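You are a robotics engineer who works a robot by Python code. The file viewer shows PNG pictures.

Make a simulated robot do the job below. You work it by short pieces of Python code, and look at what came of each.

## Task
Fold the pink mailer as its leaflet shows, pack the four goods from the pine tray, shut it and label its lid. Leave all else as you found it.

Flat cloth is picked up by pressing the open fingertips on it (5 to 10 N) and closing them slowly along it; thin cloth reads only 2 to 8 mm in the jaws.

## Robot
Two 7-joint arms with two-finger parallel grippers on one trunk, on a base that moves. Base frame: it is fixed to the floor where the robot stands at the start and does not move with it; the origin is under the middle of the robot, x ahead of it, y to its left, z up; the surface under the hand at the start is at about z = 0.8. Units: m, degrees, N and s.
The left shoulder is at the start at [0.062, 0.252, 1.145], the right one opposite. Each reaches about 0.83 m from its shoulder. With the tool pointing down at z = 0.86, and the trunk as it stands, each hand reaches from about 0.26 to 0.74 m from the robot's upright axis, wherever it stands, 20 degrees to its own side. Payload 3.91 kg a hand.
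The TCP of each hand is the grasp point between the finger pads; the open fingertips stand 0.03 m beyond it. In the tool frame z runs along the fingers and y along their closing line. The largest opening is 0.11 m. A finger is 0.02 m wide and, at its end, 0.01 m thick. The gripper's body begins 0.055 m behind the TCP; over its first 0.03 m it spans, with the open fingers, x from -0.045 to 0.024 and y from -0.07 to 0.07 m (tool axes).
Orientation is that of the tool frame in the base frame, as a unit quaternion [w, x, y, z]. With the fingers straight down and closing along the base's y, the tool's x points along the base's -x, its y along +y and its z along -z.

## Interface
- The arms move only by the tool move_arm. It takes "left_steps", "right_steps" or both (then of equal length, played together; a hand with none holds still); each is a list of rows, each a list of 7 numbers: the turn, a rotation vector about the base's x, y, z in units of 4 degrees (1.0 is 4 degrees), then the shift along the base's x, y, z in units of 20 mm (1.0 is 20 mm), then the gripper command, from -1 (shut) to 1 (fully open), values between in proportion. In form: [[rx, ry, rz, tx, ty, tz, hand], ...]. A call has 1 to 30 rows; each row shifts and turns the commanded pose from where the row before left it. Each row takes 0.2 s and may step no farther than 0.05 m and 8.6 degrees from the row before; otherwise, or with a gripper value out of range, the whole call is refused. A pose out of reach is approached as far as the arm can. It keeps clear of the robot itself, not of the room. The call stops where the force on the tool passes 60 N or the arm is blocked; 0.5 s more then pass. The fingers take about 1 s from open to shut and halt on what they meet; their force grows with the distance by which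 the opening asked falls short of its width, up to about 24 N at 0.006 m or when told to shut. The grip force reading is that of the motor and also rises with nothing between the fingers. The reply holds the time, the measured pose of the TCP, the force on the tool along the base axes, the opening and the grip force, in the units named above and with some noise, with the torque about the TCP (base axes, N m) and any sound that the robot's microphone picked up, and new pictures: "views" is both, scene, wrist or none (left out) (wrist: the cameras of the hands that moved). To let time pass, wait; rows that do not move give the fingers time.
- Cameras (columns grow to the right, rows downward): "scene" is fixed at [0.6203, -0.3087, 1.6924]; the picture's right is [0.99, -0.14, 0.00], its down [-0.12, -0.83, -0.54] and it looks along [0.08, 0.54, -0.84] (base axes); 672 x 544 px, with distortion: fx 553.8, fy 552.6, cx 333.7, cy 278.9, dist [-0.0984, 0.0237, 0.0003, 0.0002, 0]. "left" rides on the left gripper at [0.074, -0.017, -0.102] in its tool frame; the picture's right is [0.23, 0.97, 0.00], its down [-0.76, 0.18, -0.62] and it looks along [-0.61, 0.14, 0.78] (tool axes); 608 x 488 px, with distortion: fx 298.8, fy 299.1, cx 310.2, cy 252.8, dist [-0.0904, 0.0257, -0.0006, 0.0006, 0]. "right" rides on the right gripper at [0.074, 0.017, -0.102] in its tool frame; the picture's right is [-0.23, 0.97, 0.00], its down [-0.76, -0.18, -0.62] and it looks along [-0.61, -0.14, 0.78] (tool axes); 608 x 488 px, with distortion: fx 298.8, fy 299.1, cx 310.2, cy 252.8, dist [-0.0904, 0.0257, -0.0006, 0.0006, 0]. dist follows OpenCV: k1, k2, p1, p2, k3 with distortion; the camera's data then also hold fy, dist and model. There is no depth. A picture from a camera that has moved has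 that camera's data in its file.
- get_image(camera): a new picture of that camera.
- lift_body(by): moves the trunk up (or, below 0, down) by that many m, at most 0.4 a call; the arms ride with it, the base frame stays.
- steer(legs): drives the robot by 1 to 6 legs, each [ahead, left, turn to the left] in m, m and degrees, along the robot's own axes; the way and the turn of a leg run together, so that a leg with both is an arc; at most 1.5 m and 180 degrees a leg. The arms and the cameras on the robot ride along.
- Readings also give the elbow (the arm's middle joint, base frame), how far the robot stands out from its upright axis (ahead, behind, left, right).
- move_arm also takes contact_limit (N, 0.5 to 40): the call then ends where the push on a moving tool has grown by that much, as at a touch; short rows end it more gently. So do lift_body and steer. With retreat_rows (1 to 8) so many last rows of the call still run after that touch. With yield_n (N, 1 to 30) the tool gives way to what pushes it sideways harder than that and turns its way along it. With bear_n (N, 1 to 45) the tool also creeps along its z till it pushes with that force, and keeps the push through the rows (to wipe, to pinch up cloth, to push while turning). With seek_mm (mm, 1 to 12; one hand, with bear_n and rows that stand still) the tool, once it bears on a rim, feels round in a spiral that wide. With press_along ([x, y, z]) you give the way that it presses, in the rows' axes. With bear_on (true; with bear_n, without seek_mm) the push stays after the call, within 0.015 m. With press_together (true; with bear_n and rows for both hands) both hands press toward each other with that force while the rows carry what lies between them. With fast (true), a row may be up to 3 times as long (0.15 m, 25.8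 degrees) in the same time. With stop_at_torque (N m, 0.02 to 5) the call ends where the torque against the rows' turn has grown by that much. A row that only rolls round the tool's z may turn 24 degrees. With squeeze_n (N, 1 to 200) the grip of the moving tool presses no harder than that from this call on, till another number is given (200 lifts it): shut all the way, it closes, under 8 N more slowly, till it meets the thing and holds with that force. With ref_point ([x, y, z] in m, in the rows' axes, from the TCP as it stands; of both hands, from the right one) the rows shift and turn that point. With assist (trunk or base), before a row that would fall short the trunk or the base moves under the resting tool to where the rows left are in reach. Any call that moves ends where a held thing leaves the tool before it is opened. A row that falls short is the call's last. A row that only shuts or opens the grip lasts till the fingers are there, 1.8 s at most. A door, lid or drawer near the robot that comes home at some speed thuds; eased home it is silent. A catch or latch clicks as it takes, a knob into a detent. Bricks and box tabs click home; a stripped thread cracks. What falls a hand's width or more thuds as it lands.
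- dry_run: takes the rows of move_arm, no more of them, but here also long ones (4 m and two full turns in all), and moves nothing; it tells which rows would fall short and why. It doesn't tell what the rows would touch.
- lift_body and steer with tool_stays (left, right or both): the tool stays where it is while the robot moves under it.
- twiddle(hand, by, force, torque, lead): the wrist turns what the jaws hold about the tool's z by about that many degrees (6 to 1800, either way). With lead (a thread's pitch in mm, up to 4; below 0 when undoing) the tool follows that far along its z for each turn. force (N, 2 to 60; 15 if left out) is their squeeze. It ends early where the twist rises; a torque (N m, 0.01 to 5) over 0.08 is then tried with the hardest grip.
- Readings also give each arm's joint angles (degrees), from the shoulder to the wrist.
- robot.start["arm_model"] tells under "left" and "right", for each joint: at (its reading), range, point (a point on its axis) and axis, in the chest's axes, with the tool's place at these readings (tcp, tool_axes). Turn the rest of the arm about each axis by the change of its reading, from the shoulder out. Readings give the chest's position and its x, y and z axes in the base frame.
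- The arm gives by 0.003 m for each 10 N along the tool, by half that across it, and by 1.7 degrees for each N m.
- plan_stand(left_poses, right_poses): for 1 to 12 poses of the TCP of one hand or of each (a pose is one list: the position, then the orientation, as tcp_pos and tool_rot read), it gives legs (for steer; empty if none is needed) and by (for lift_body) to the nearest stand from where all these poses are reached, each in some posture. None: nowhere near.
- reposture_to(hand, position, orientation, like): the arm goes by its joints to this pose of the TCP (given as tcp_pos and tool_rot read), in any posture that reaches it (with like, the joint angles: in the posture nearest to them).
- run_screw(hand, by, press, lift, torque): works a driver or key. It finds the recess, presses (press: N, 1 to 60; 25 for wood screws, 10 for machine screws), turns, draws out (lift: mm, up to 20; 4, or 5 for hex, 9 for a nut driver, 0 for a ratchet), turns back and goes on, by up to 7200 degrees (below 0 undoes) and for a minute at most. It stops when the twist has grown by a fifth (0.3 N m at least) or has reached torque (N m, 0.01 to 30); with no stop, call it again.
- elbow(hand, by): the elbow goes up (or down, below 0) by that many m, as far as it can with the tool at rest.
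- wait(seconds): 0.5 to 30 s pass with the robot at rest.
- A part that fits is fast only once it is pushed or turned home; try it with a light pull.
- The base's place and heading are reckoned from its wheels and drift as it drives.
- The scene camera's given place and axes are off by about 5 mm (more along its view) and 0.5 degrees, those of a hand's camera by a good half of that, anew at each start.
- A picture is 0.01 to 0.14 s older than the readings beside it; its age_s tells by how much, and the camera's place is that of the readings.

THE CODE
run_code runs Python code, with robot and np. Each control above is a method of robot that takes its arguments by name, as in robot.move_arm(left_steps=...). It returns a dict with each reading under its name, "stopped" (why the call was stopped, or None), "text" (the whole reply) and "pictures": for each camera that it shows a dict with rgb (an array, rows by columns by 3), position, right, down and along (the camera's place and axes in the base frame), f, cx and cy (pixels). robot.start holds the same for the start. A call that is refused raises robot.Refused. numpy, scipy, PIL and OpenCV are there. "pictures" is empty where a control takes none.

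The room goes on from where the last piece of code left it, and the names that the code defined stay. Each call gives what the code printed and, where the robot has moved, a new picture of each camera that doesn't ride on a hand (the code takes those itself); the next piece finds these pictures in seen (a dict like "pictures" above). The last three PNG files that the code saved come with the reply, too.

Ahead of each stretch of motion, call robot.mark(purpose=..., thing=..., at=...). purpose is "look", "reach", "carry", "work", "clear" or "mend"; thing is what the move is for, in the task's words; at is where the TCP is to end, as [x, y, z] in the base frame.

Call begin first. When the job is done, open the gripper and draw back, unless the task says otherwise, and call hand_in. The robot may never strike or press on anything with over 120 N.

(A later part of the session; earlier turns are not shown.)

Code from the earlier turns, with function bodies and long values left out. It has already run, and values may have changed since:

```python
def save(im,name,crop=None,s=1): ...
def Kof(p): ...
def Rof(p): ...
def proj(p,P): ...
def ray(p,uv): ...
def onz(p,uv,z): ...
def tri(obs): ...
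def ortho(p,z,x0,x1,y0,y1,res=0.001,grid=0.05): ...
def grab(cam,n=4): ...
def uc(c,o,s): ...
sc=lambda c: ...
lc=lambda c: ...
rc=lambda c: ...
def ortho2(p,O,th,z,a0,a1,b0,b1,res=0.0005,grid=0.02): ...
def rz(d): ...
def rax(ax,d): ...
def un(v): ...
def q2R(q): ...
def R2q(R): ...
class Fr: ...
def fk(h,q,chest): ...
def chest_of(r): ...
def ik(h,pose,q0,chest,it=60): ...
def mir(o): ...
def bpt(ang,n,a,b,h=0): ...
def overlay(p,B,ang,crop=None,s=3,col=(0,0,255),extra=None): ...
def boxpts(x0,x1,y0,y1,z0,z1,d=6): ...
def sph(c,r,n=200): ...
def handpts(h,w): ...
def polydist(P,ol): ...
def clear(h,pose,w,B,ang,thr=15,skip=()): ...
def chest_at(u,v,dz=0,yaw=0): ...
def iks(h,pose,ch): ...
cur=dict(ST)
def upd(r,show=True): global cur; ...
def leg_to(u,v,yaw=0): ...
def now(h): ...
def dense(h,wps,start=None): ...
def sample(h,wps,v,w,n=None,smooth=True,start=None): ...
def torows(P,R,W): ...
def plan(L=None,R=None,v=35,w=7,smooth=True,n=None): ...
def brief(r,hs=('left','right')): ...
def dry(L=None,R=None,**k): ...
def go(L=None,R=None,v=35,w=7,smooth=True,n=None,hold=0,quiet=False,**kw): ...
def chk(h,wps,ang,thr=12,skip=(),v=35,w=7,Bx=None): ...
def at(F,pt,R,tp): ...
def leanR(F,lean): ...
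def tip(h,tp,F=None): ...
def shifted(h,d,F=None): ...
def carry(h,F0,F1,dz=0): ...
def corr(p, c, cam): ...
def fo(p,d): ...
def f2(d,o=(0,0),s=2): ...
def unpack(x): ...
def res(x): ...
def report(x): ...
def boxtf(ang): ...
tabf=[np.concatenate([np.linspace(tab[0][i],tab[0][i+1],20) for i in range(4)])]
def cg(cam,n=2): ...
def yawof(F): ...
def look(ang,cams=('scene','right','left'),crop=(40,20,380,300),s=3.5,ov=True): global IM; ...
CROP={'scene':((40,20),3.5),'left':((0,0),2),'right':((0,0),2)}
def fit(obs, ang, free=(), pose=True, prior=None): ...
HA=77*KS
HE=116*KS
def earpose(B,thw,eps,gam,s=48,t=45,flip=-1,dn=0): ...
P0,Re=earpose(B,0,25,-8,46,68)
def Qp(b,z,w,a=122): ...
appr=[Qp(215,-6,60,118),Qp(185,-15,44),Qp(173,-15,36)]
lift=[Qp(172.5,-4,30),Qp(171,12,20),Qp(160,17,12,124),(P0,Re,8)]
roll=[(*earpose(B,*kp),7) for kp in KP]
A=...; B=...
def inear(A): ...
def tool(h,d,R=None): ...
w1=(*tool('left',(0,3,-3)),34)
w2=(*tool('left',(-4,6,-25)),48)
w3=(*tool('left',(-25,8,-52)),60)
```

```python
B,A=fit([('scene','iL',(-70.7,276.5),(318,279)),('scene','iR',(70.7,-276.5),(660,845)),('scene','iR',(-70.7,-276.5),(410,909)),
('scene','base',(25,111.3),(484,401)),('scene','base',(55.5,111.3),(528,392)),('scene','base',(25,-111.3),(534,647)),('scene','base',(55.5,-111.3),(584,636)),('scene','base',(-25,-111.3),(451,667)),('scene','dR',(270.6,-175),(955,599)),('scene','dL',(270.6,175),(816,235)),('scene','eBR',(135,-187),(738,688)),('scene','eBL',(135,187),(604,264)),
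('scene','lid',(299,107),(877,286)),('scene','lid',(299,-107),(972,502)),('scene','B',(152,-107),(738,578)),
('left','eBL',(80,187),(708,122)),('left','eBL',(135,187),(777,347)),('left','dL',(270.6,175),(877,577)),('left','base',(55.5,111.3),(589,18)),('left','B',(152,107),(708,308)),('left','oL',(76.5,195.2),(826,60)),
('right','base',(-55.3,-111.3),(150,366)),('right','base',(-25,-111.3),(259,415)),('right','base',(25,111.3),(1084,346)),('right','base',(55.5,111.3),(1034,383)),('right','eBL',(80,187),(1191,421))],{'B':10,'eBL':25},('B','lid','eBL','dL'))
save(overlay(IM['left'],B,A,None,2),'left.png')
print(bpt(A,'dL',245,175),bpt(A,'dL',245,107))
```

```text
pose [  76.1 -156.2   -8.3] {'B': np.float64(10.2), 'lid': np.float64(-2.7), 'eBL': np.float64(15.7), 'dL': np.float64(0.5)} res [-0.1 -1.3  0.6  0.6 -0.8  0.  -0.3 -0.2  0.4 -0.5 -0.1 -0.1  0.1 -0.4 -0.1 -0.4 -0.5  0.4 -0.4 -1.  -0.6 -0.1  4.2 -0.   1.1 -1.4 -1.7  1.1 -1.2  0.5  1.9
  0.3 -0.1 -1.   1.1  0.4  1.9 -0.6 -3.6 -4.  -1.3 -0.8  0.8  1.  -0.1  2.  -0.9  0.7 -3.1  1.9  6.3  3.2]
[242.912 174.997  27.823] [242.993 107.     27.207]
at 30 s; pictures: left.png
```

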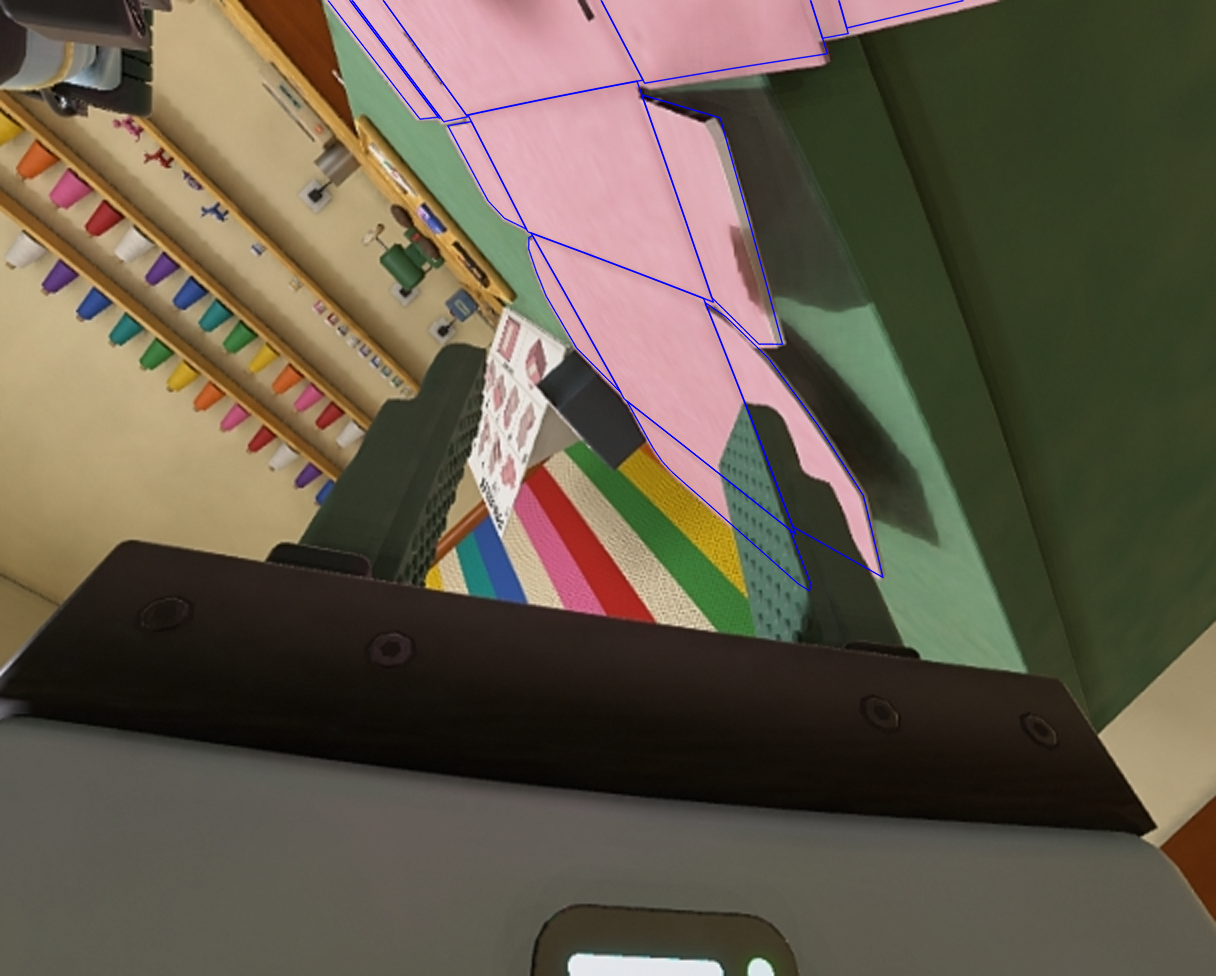

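```python
def padpose(ang,n,af,bf,off,tilt,gam,w):
    # left hand, y+ pad behind a left-pointing flap; pad tip at flat coords (af,bf), off along the inside normal
    R,tt=boxtf(ang)[n];e1=R[:,1];e2=R[:,0];nn=R[:,2]
    Q=R@np.array([af,bf,off])+tt;t=np.radians(tilt);g=np.radians(gam)
    e1t=np.cos(t)*e1+np.sin(t)*nn;nt=-np.sin(t)*e1+np.cos(t)*nn
    Rt=B.rot(-(np.cos(g)*e1t+np.sin(g)*e2),-nt)
    return (*at(B,Q,Rt,(0,w/2,30)),w)
A0={'B':10.2,'lid':-2.7,'eBL':15.7}
ins=[padpose(A0,'dL',205,215,-2,12,-25,55),padpose(A0,'dL',236,190,-10,10,-32,50),padpose(A0,'dL',260,150,-13,9,-34,50)]
chk('left',ins,A0,thr=14,v=12)
KP=[(12,0,2,-34),(25,9,7,-30),(45,10,8,-21),(65,11,8,-11),(85,11,8,-2),(100,11,8,5),(112,11,8,10)]
sw=[]
q=cur['left_joint angles']
for w_ in ins: q,e=ik('left',w_,q,chest_of(cur),60);print(q.round(),round(e))
for thw,ld,dl,g in KP:
    an={'B':thw,'lid':ld,'dL':dl,'eBL':15}
    po=padpose(an,'dL',260,146,-1.5,max(0,8-dl),g,50);sw.append(po)
    q,e=ik('left',po,q,chest_of(cur),60)
    print(thw,B.inv(po[0]).round(),q.round(),round(e),clear('left',po,50,B,an,20,skip=('dL',)),clear('right',now('right'),80,B,an,60,skip=('base','F','eFR','eFL','oL','oR')))
dry(ins+sw)
```

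```text
left 18 {'f+:table': (1, 14), 'f+:dL': (9, 16)}
[ 86.  11. -17.  11. 107. -77. -30.] 2
[ 87.   6. -11.   5. 108. -71. -35.] 12
[ 87.   2.  -9.   5. 107. -65. -36.] 23
12 [234. 167.  64.] [ 88.   2.  -5.   5. 107. -67. -39.] 12 {} {'f+:table': 2, 'f-:table': 2, 'body:table': 59}
25 [204. 168. 112.] [ 170.  -23.   -8.    2.  102.  -90. -172.] 1191 {} {'f+:table': 2, 'f-:table': 2, 'body:table': 59}
45 [159. 170. 154.] [ 170.  -23.   -4.    2.  106. -115. -172.] 1161 {} {'f+:table': 2, 'f-:table': 2, 'body:table': 59}
65 [101. 172. 178.] [ 170.  -23.   -9.    2.  101. -115. -172.] 1042 {} {'f+:table': 2, 'f-:table': 2, 'body:table': 59}
85 [ 38. 172. 181.] [ 170.  -23.  -19.    2.   91. -115. -172.] 930 {} {'f+:table': 2, 'f-:table': 2, 'body:table': 59}
100 [ -8. 172. 168.] [ 170.  -23.  -18.    2.   92. -114. -172.] 883 {} {'f+:table': 2, 'f-:table': 2, 'body:table': 59}
112 [-42. 172. 149.] [ 170.  -23.  -17.    2.   92. -113. -172.] 858 {} {'f+:table': 2, 'f-:table': 2, 'f-:B': 60, 'body:table': 59, 'body:lid': 42, 'body:tuck': 57, 'wrist:lid': 57, 'wrist:tuck': 49}
32 rows: left hand would fall short: row 8, 9, 10 (row 8: the arm is stretched; short by 0.006 m and 2.0 degrees; another posture of the arm reaches the last pose; with assist the robot looks for a place from which the rows are in reach)
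at 30 s; pictures: scene
```

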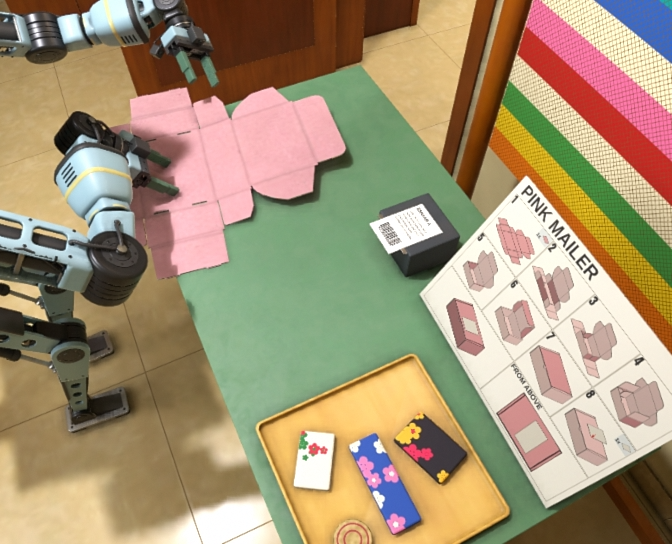

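```python
def flatpose(a,b,z,gam,tilt,w):
    g=np.radians(gam);t=np.radians(tilt);d=np.array([-np.sin(g)*np.cos(t),-np.cos(g)*np.cos(t),-np.sin(t)])
    Rt=B.rot(d,(0,0,-1));return (*at(B,(a,b,z),Rt,(0,w/2,30)),w)
ins=[flatpose(178,222,36,-30,18,55),flatpose(220,190,21,-48,12,50),flatpose(236,172,16.5,-50,10,50),flatpose(250,157,15,-50,10,50)]
chk('left',ins,A0,thr=14,v=12)
KP=[(13,0,3,-48,154),(25,9,7,-40,148),(45,10,8,-26,146),(65,11,8,-13,146),(85,11,8,-2,146),(100,11,8,5,146),(112,11,8,10,146)]
sw=[]
q=cur['left_joint angles']
for w_ in ins: q,e=ik('left',w_,q,chest_of(cur),60);print(q.round(),round(e))
for thw,ld,dl,g,bf in KP:
    an={'B':thw,'lid':ld,'dL':dl,'eBL':15}
    po=padpose(an,'dL',252,bf,-1.5-(3 if thw<30 else 0),(12 if thw<30 else 2),g,50);sw.append(po)
    q,e=ik('left',po,q,chest_of(cur),60)
    print(thw,B.inv(po[0]).round(),q.round(),round(e),clear('left',po,50,B,an,20,skip=('dL',)))
dry(ins+sw)
```

```text
left 20 {'f+:table': (5, 17), 'f+:dL': (2, 18), 'body:table': (14, 19)}
[ 72.  21. -24.  53. 101. -66.  11.] 0
[ 64.  15. -22.  59.  94. -43.  17.] 0
[ 65.  11. -20.  54.  95. -40.  12.] 0
[ 68.   8. -19.  48.  95. -40.   9.] 0
13 [220. 167.  63.] [ 64.   5. -11.  51. 102. -43. -22.] 0 {'body:table': 16, 'cam:eBL': 11, 'wrist:iL': 9}
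25 [194. 162. 105.] [ 62.   4.  -6.  57. 106. -52. -41.] 0 {'cam:eBL': 12}
45 [152. 168. 146.] [ 67.   6.  -4.  52. 112. -76. -56.] 0 {}
65 [ 98. 170. 169.] [ 62.  11.  -6.  67. 111. -82. -65.] 0 {}
85 [ 38. 171. 173.] [ 55.  17.  -7.  85. 109. -82. -75.] 0 {}
100 [ -6. 171. 161.] [ 47.  20.  -6.  97. 107. -79. -85.] 0 {}
112 [-39. 171. 142.] [ 39.  22.  -5. 105. 105. -76. -96.] 0 {}
39 rows: every row is in reach
at 30 s; pictures: scene
```

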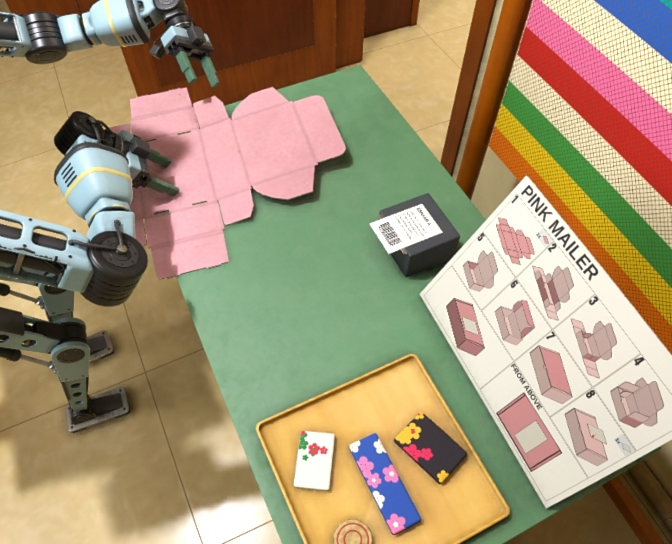

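```python
def hold(h,N,dz=-1.5):
    return go(**{h[0].upper():[shifted(h,(0,0,dz))]},n=1,hold=2,bear_n=N,press_along=[0,0,-1],bear_on=True,quiet=True)
robot.mark(purpose='work',thing='pink mailer, hold the floor down',at=list(cur['right_tcp_pos']))
hold('right',22)
robot.mark(purpose='reach',thing='pink mailer, lid',at=ins[-1][0].tolist())
r=go(L=ins,v=20)
robot.mark(purpose='work',thing='pink mailer, back wall',at=sw[-1][0].tolist())
r=go(L=sw[:4],v=24,w=6.5)
look({'B':65,'lid':11,'dL':8,'eBL':15},('scene','left'),crop=(40,0,380,280))
```

```text
t=34.5 stop=None
 l T[329.3 -19.6  46. ] B[230.9 171.6  46. ] F[-0.8  0.9  0. ] Tq[0.04 0.   0.02] w=50.6 g=0.6 q=[ 68   9 -22  48  98 -39   8]
 r T[  48.6 -179.9   31.7] B[-23.8 -27.4  31.7] F[-1.6 -6.  22.3] Tq[-0.1 -0.2 -0.1] w=79.4 g=0.2 q=[  78   22  -84  118   15 -100   90]
 left joints allow a turn about the tool's z of: [180.0, -170.0]
t=38.3 stop=None
 l T[197.1  -0.1 169.7] B[ 97.3 171.9 169.7] F[1.4 1.2 0.5] Tq[-0.01 -0.02  0.04] w=51.0 g=0.9 q=[ 62  12  -8  67 114 -81 -65]
 r T[  48.6 -179.9   31.7] B[-23.8 -27.4  31.7] F[-2.3 -5.8 21.6] Tq[-0.11 -0.14 -0.13] w=79.5 g=0.0 q=[  78   22  -84  118   15 -100   90]
 left joints allow a turn about the tool's z of: [110.0, -260.0]
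at 38 s; pictures: scene, scene.png, left.png
```

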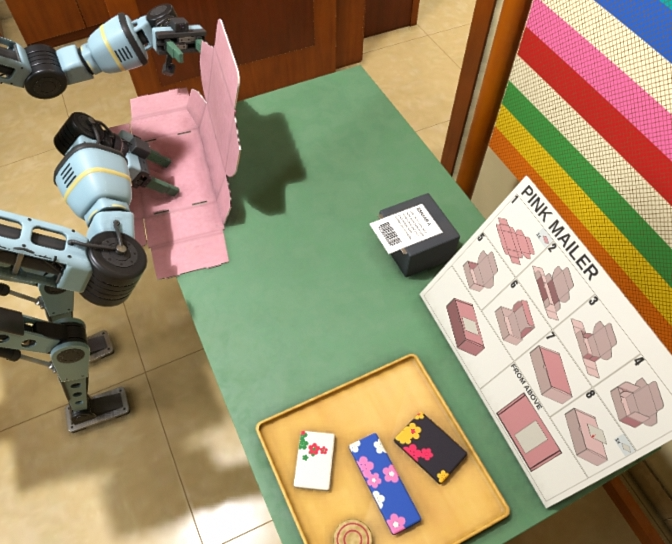

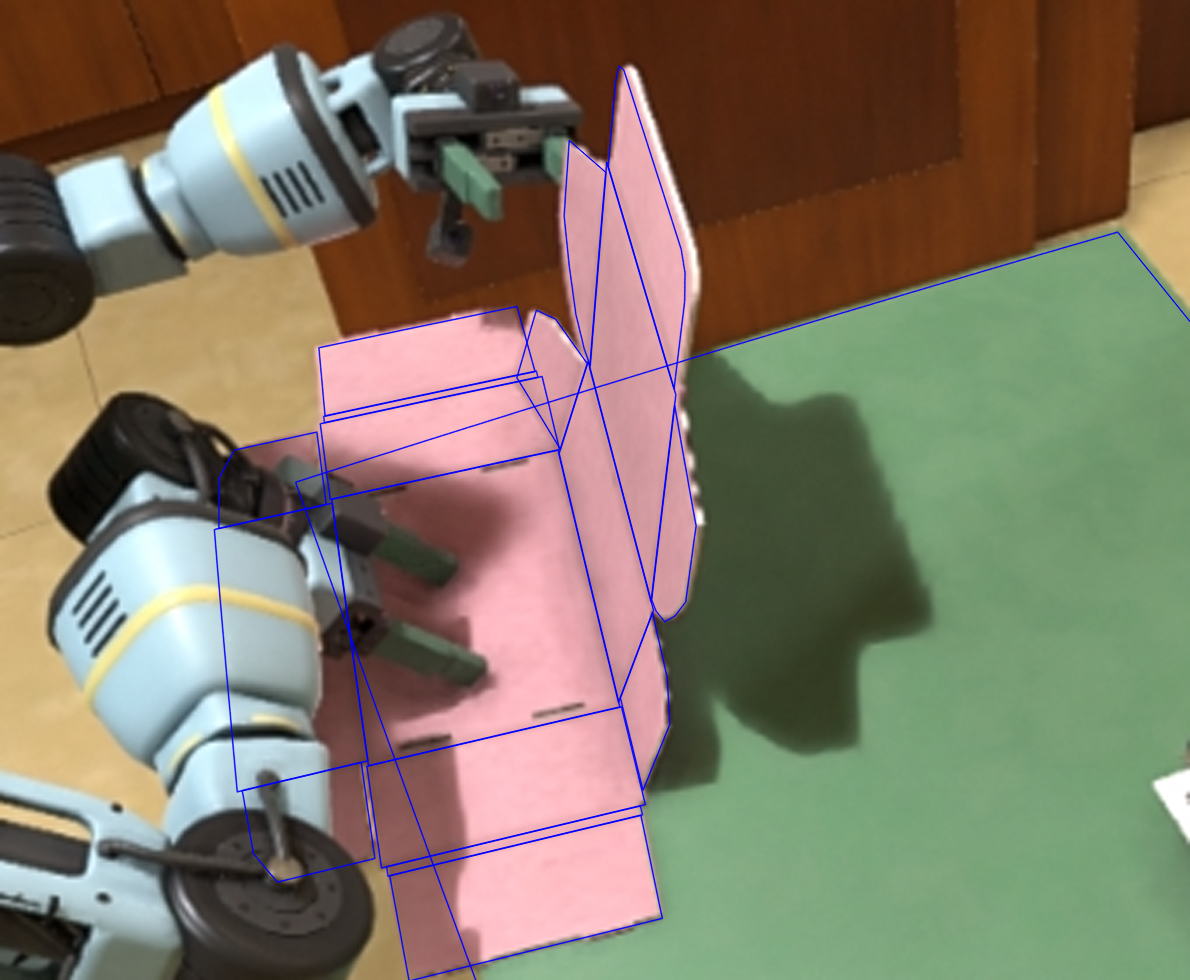

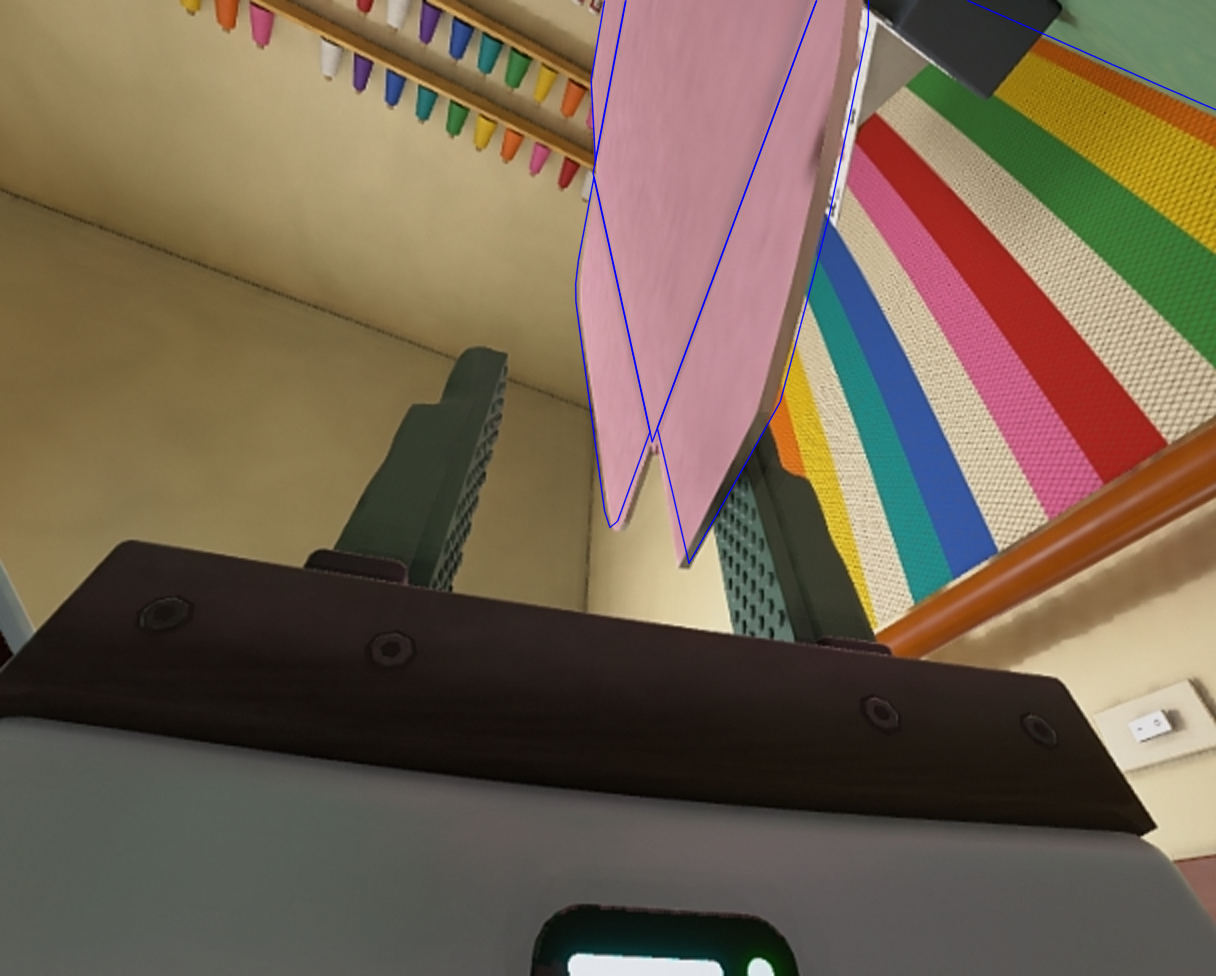

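```python
def look(ang,cams=('scene','right','left'),crop=(40,0,380,300),s=3.5,ov=True):
    global IM
    IM={};CROP['scene']=(crop[:2],s)
    for cam in cams:
        IM[cam]=p=cg(cam)
        save(overlay(p,B if ov else None,ang,crop if cam=='scene' else None,s if cam=='scene' else 2,extra=tabf if ov else None),cam+'.png')
r=go(L=sw[4:],v=22,w=6.5)
look({'B':112,'lid':11,'dL':8,'eBL':12})
```

```text
t=40.5 stop=None
 l T[ 62.3  17.9 142.4] B[-38.7 170.4 142.4] F[1.3 0.4 1.4] Tq[-0.06 -0.08  0.  ] w=51.0 g=1.1 q=[ 38  20  -3 105 104 -78 -96]
 r T[  48.6 -179.2   32.6] B[-23.9 -26.6  32.6] F[-3.3 -5.9 22.2] Tq[ 0.11 -0.18 -0.09] w=79.5 g=0.0 q=[  78   22  -84  119   15 -100   90]
 left joints allow a turn about the tool's z of: [70.0, -300.0]
at 40 s; pictures: scene, scene.png, right.png, left.png
```

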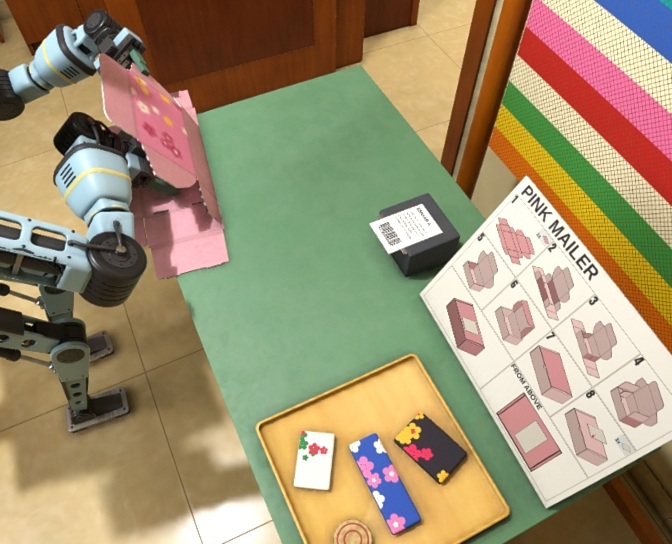

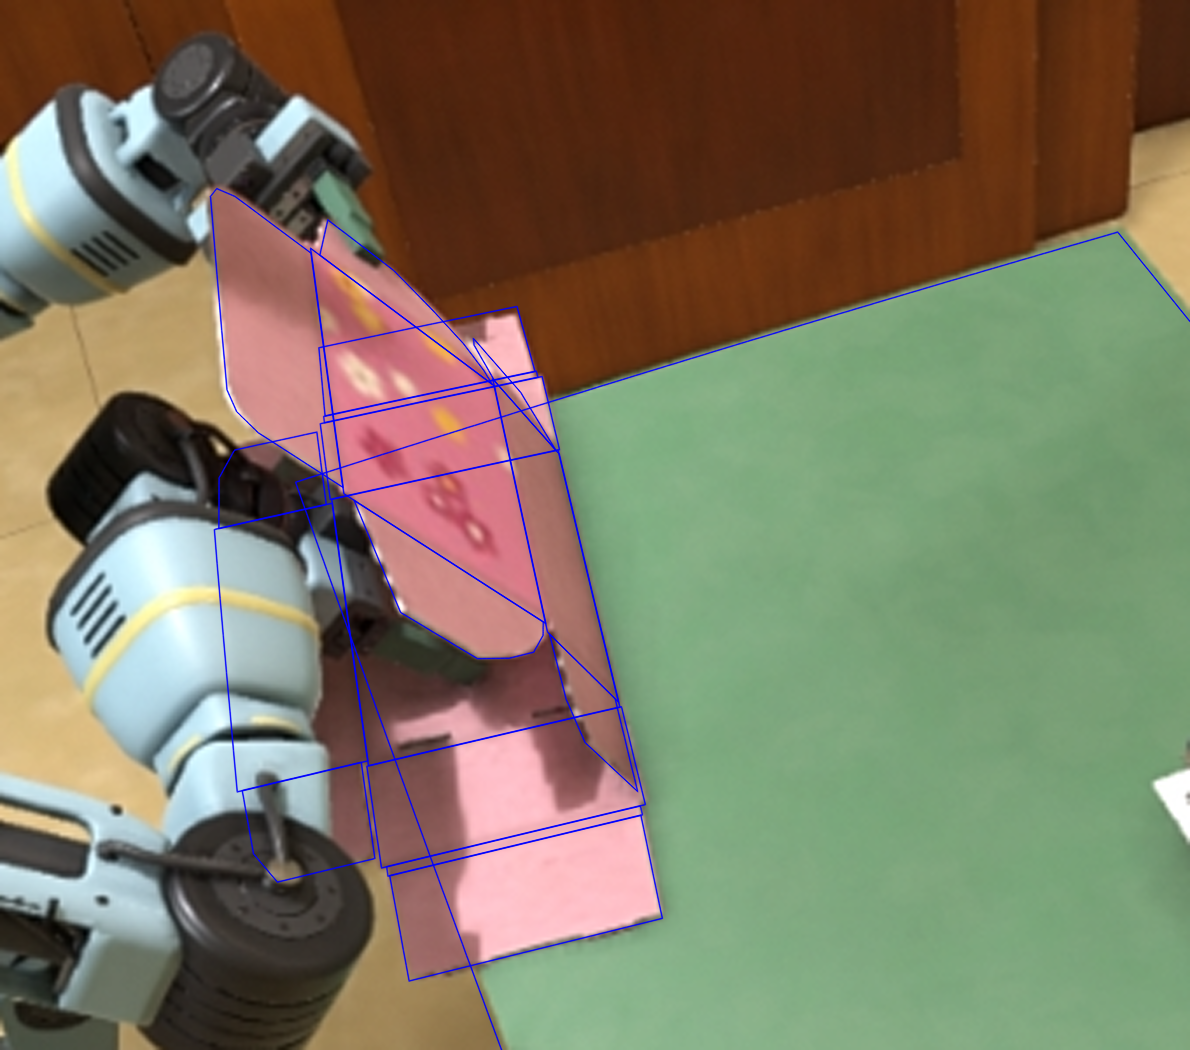

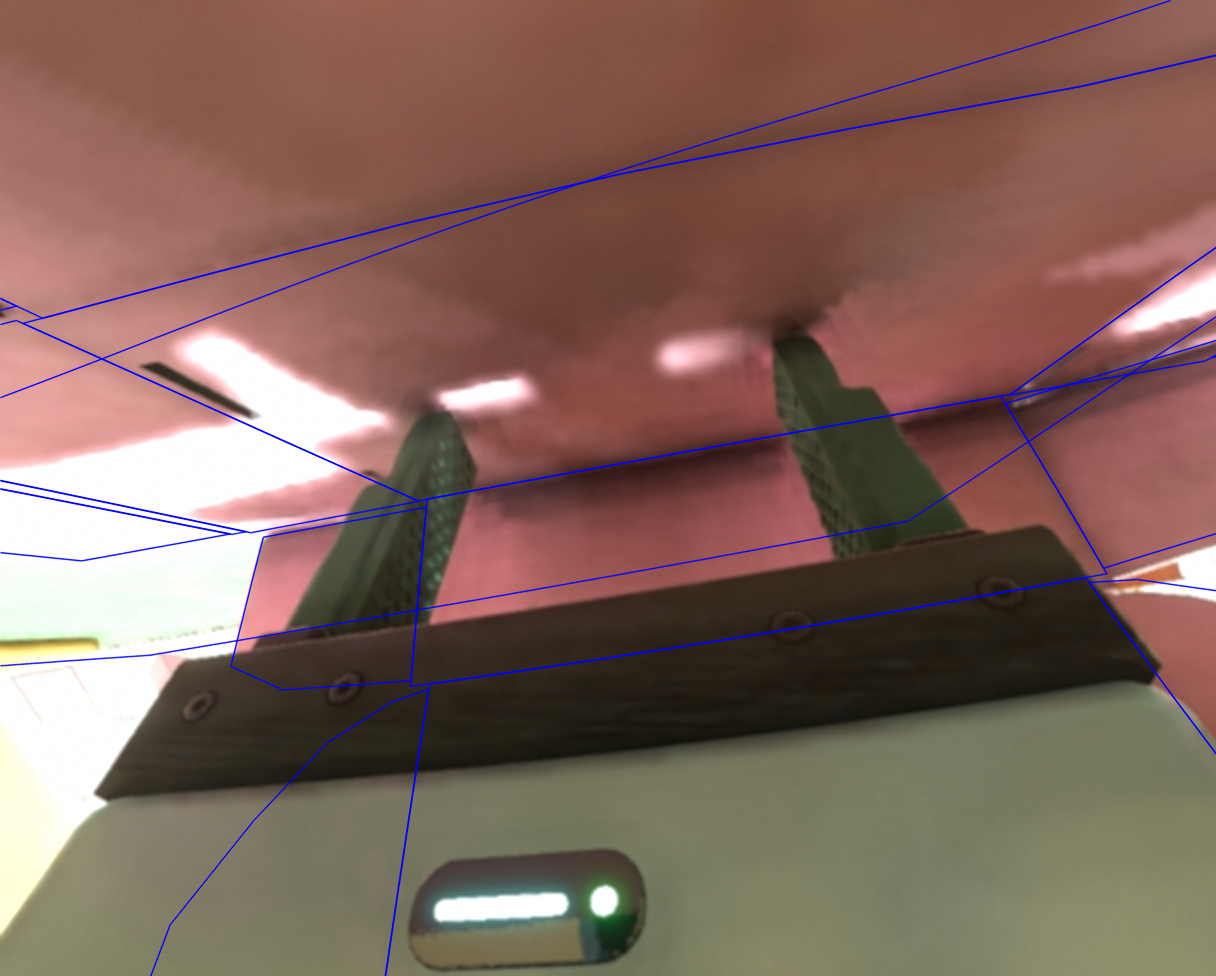

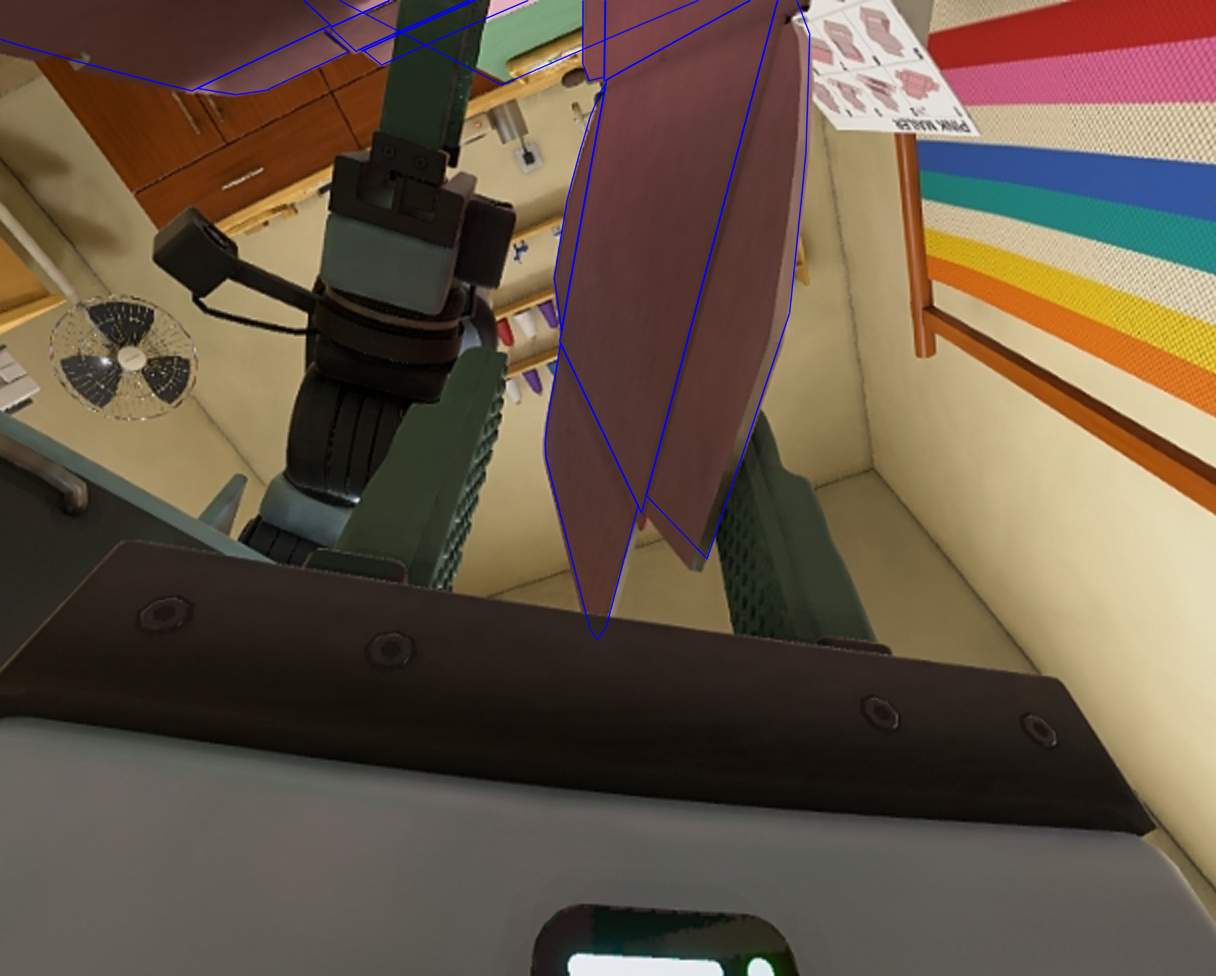

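```python
bk=[padpose({'B':t,'lid':l,'dL':d},'dL',252,148,-1.5,2,g,w_) for t,l,d,g,w_ in [(101,6,5,8,56),(90,2,2,6,64),(81,0,0,5,72)]]
robot.mark(purpose='clear',thing='pink mailer, back wall',at=bk[-1][0].tolist())
r=go(L=bk,v=22,w=6.5)
look({'B':90,'lid':0,'dL':0,'eBL':12})
```

```text
t=42.7 stop=None
 l T[170.    9.2 182.7] B[ 69.1 177.2 182.7] F[ 1.1 -0.8 -0.4] Tq[ 0.06  0.03 -0.03] w=72.2 g=0.2 q=[ 68  18 -15  70 110 -92 -63]
 r T[  49.4 -178.5   32.7] B[-23.3 -25.9  32.7] F[-2.  -5.4 21. ] Tq[-0.1  -0.18 -0.08] w=79.5 g=0.1 q=[  78   22  -84  118   15 -100   90]
 left joints allow a turn about the tool's z of: [110.0, -260.0]
at 43 s; pictures: scene, scene.png, right.png, left.png
```

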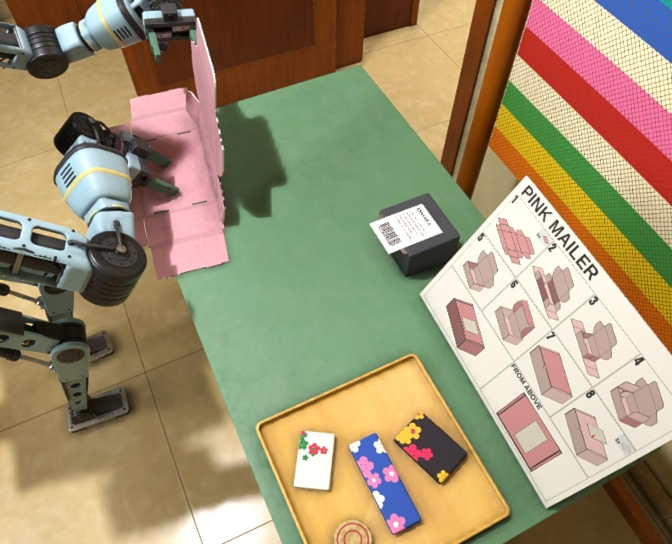

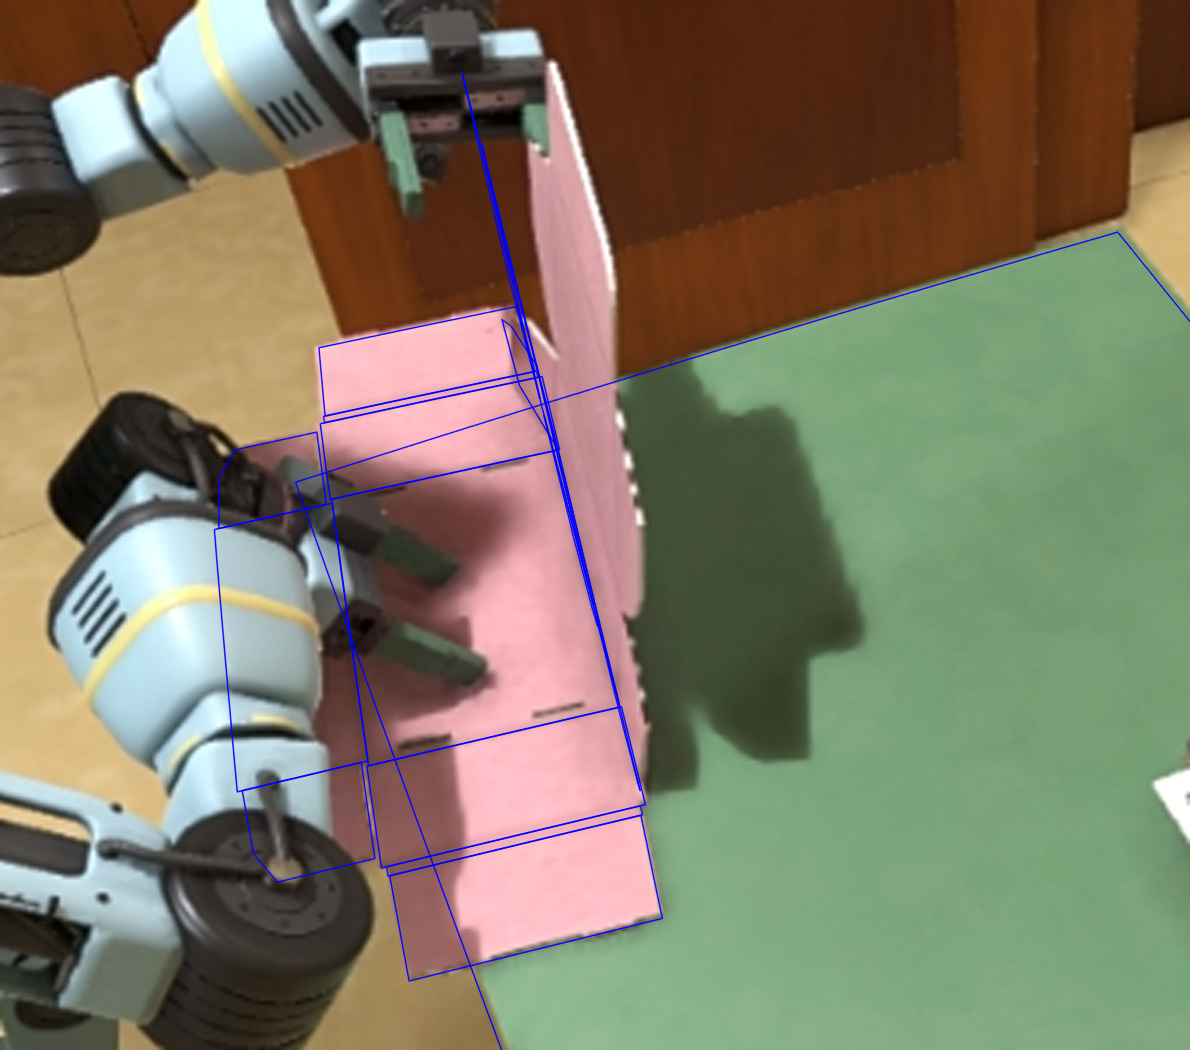

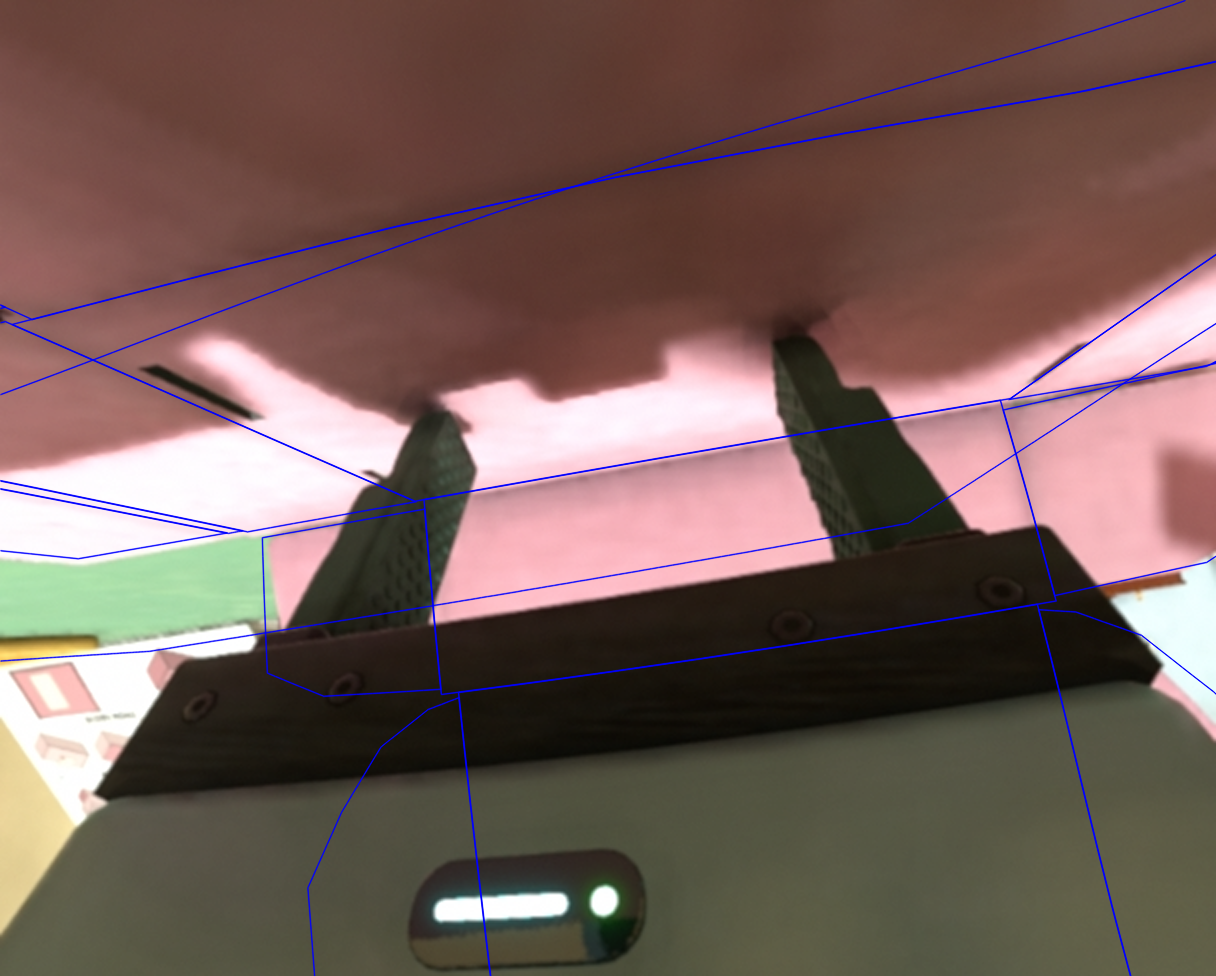

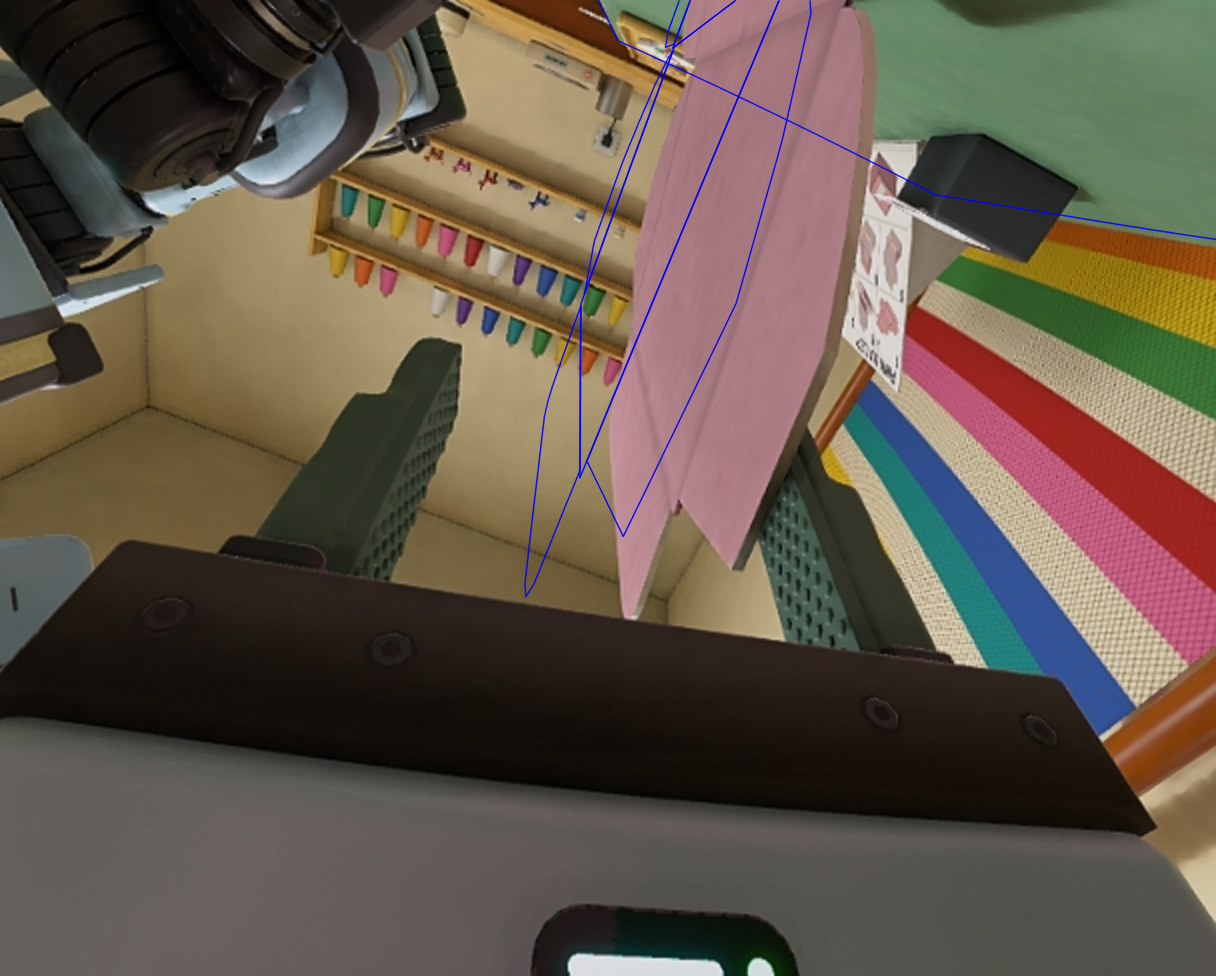

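```python
_,A=fit([('scene','dR',(270.6,-175),(640,517)),('scene','lid',(299,-107),(618,410)),('scene','tuck',(366,-96),(613,285)),('scene','tuck',(366,96),(551,63)),('scene','B',(152,107),(556,357)),('scene','B',(152,-107),(627,615)),('scene','eBL',(135,187),(518,313)),('scene','eBR',(135,-187),(646,722)),
('left','dL',(270.6,175),(733,568)),('left','dL',(218,175),(825,352)),('left','lid',(299,107),(679,508)),('left','tuck',(366,96),(630,616))],{'B':80,'lid':1,'eBL':12},('B','lid','tuck','eBL','dL'),pose=False)
r=upd(robot.wait(seconds=1.0),False);brief(r)
```

```text
pose [  76.1 -156.2   -8.3] {'B': np.float64(77.2), 'lid': np.float64(4.2), 'tuck': np.float64(0.2), 'eBL': np.float64(12.8), 'dL': np.float64(6.0)} res [-0.3  3.5 -1.3 -6.3 -2.1 -5.7 -0.7 -0.4  2.5  3.8 -2.7 -5.7  0.1  0.4 -0.6  0.9  0.2 -3.6  0.3 -5.2  2.6 -3.3  3.   0. ]
t=43.7 stop=None
 l T[170.    9.3 182.8] B[ 69.1 177.3 182.8] F[0.7 0.3 0.3] Tq[ 0.01 -0.02  0.02] w=72.2 g=0.4 q=[ 68  18 -15  70 110 -92 -63]
 r T[  49.4 -178.5   32.7] B[-23.3 -25.9  32.7] F[-2.7 -5.7 21.1] Tq[-0.09 -0.17 -0.04] w=79.5 g=0.1 q=[  78   22  -84  118   15 -100   90]
at 44 s; pictures: scene
```

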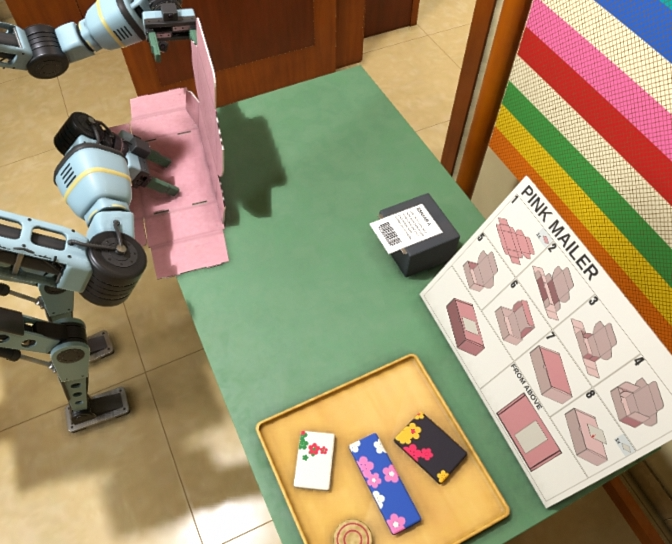

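```python
bk=[padpose({'B':t},'dL',252,150,-1.5,2,g,w_) for t,g,w_ in [(70,-3,80),(58,-10,90)]]
dry(bk)
r=go(L=bk,v=22,w=6.5)
look({'B':64,'eBL':12},('scene','left'))
```

```text
4 rows: every row is in reach
t=45.5 stop=None
 l T[228.5   1.9 170.5] B[128.1 178.4 170.5] F[ 0.8 -0.7  0.5] Tq[-0.03  0.01 -0.03] w=90.5 g=0.2 q=[ 75  12 -13  46 115 -90 -54]
 r T[  49.4 -178.5   32.7] B[-23.3 -25.9  32.7] F[-3.7 -5.8 21. ] Tq[-0.1  -0.19 -0.12] w=79.5 g=0.1 q=[  78   22  -84  118   15 -100   90]
 left joints allow a turn about the tool's z of: [120.0, -240.0]
at 45 s; pictures: scene, scene.png, left.png
```

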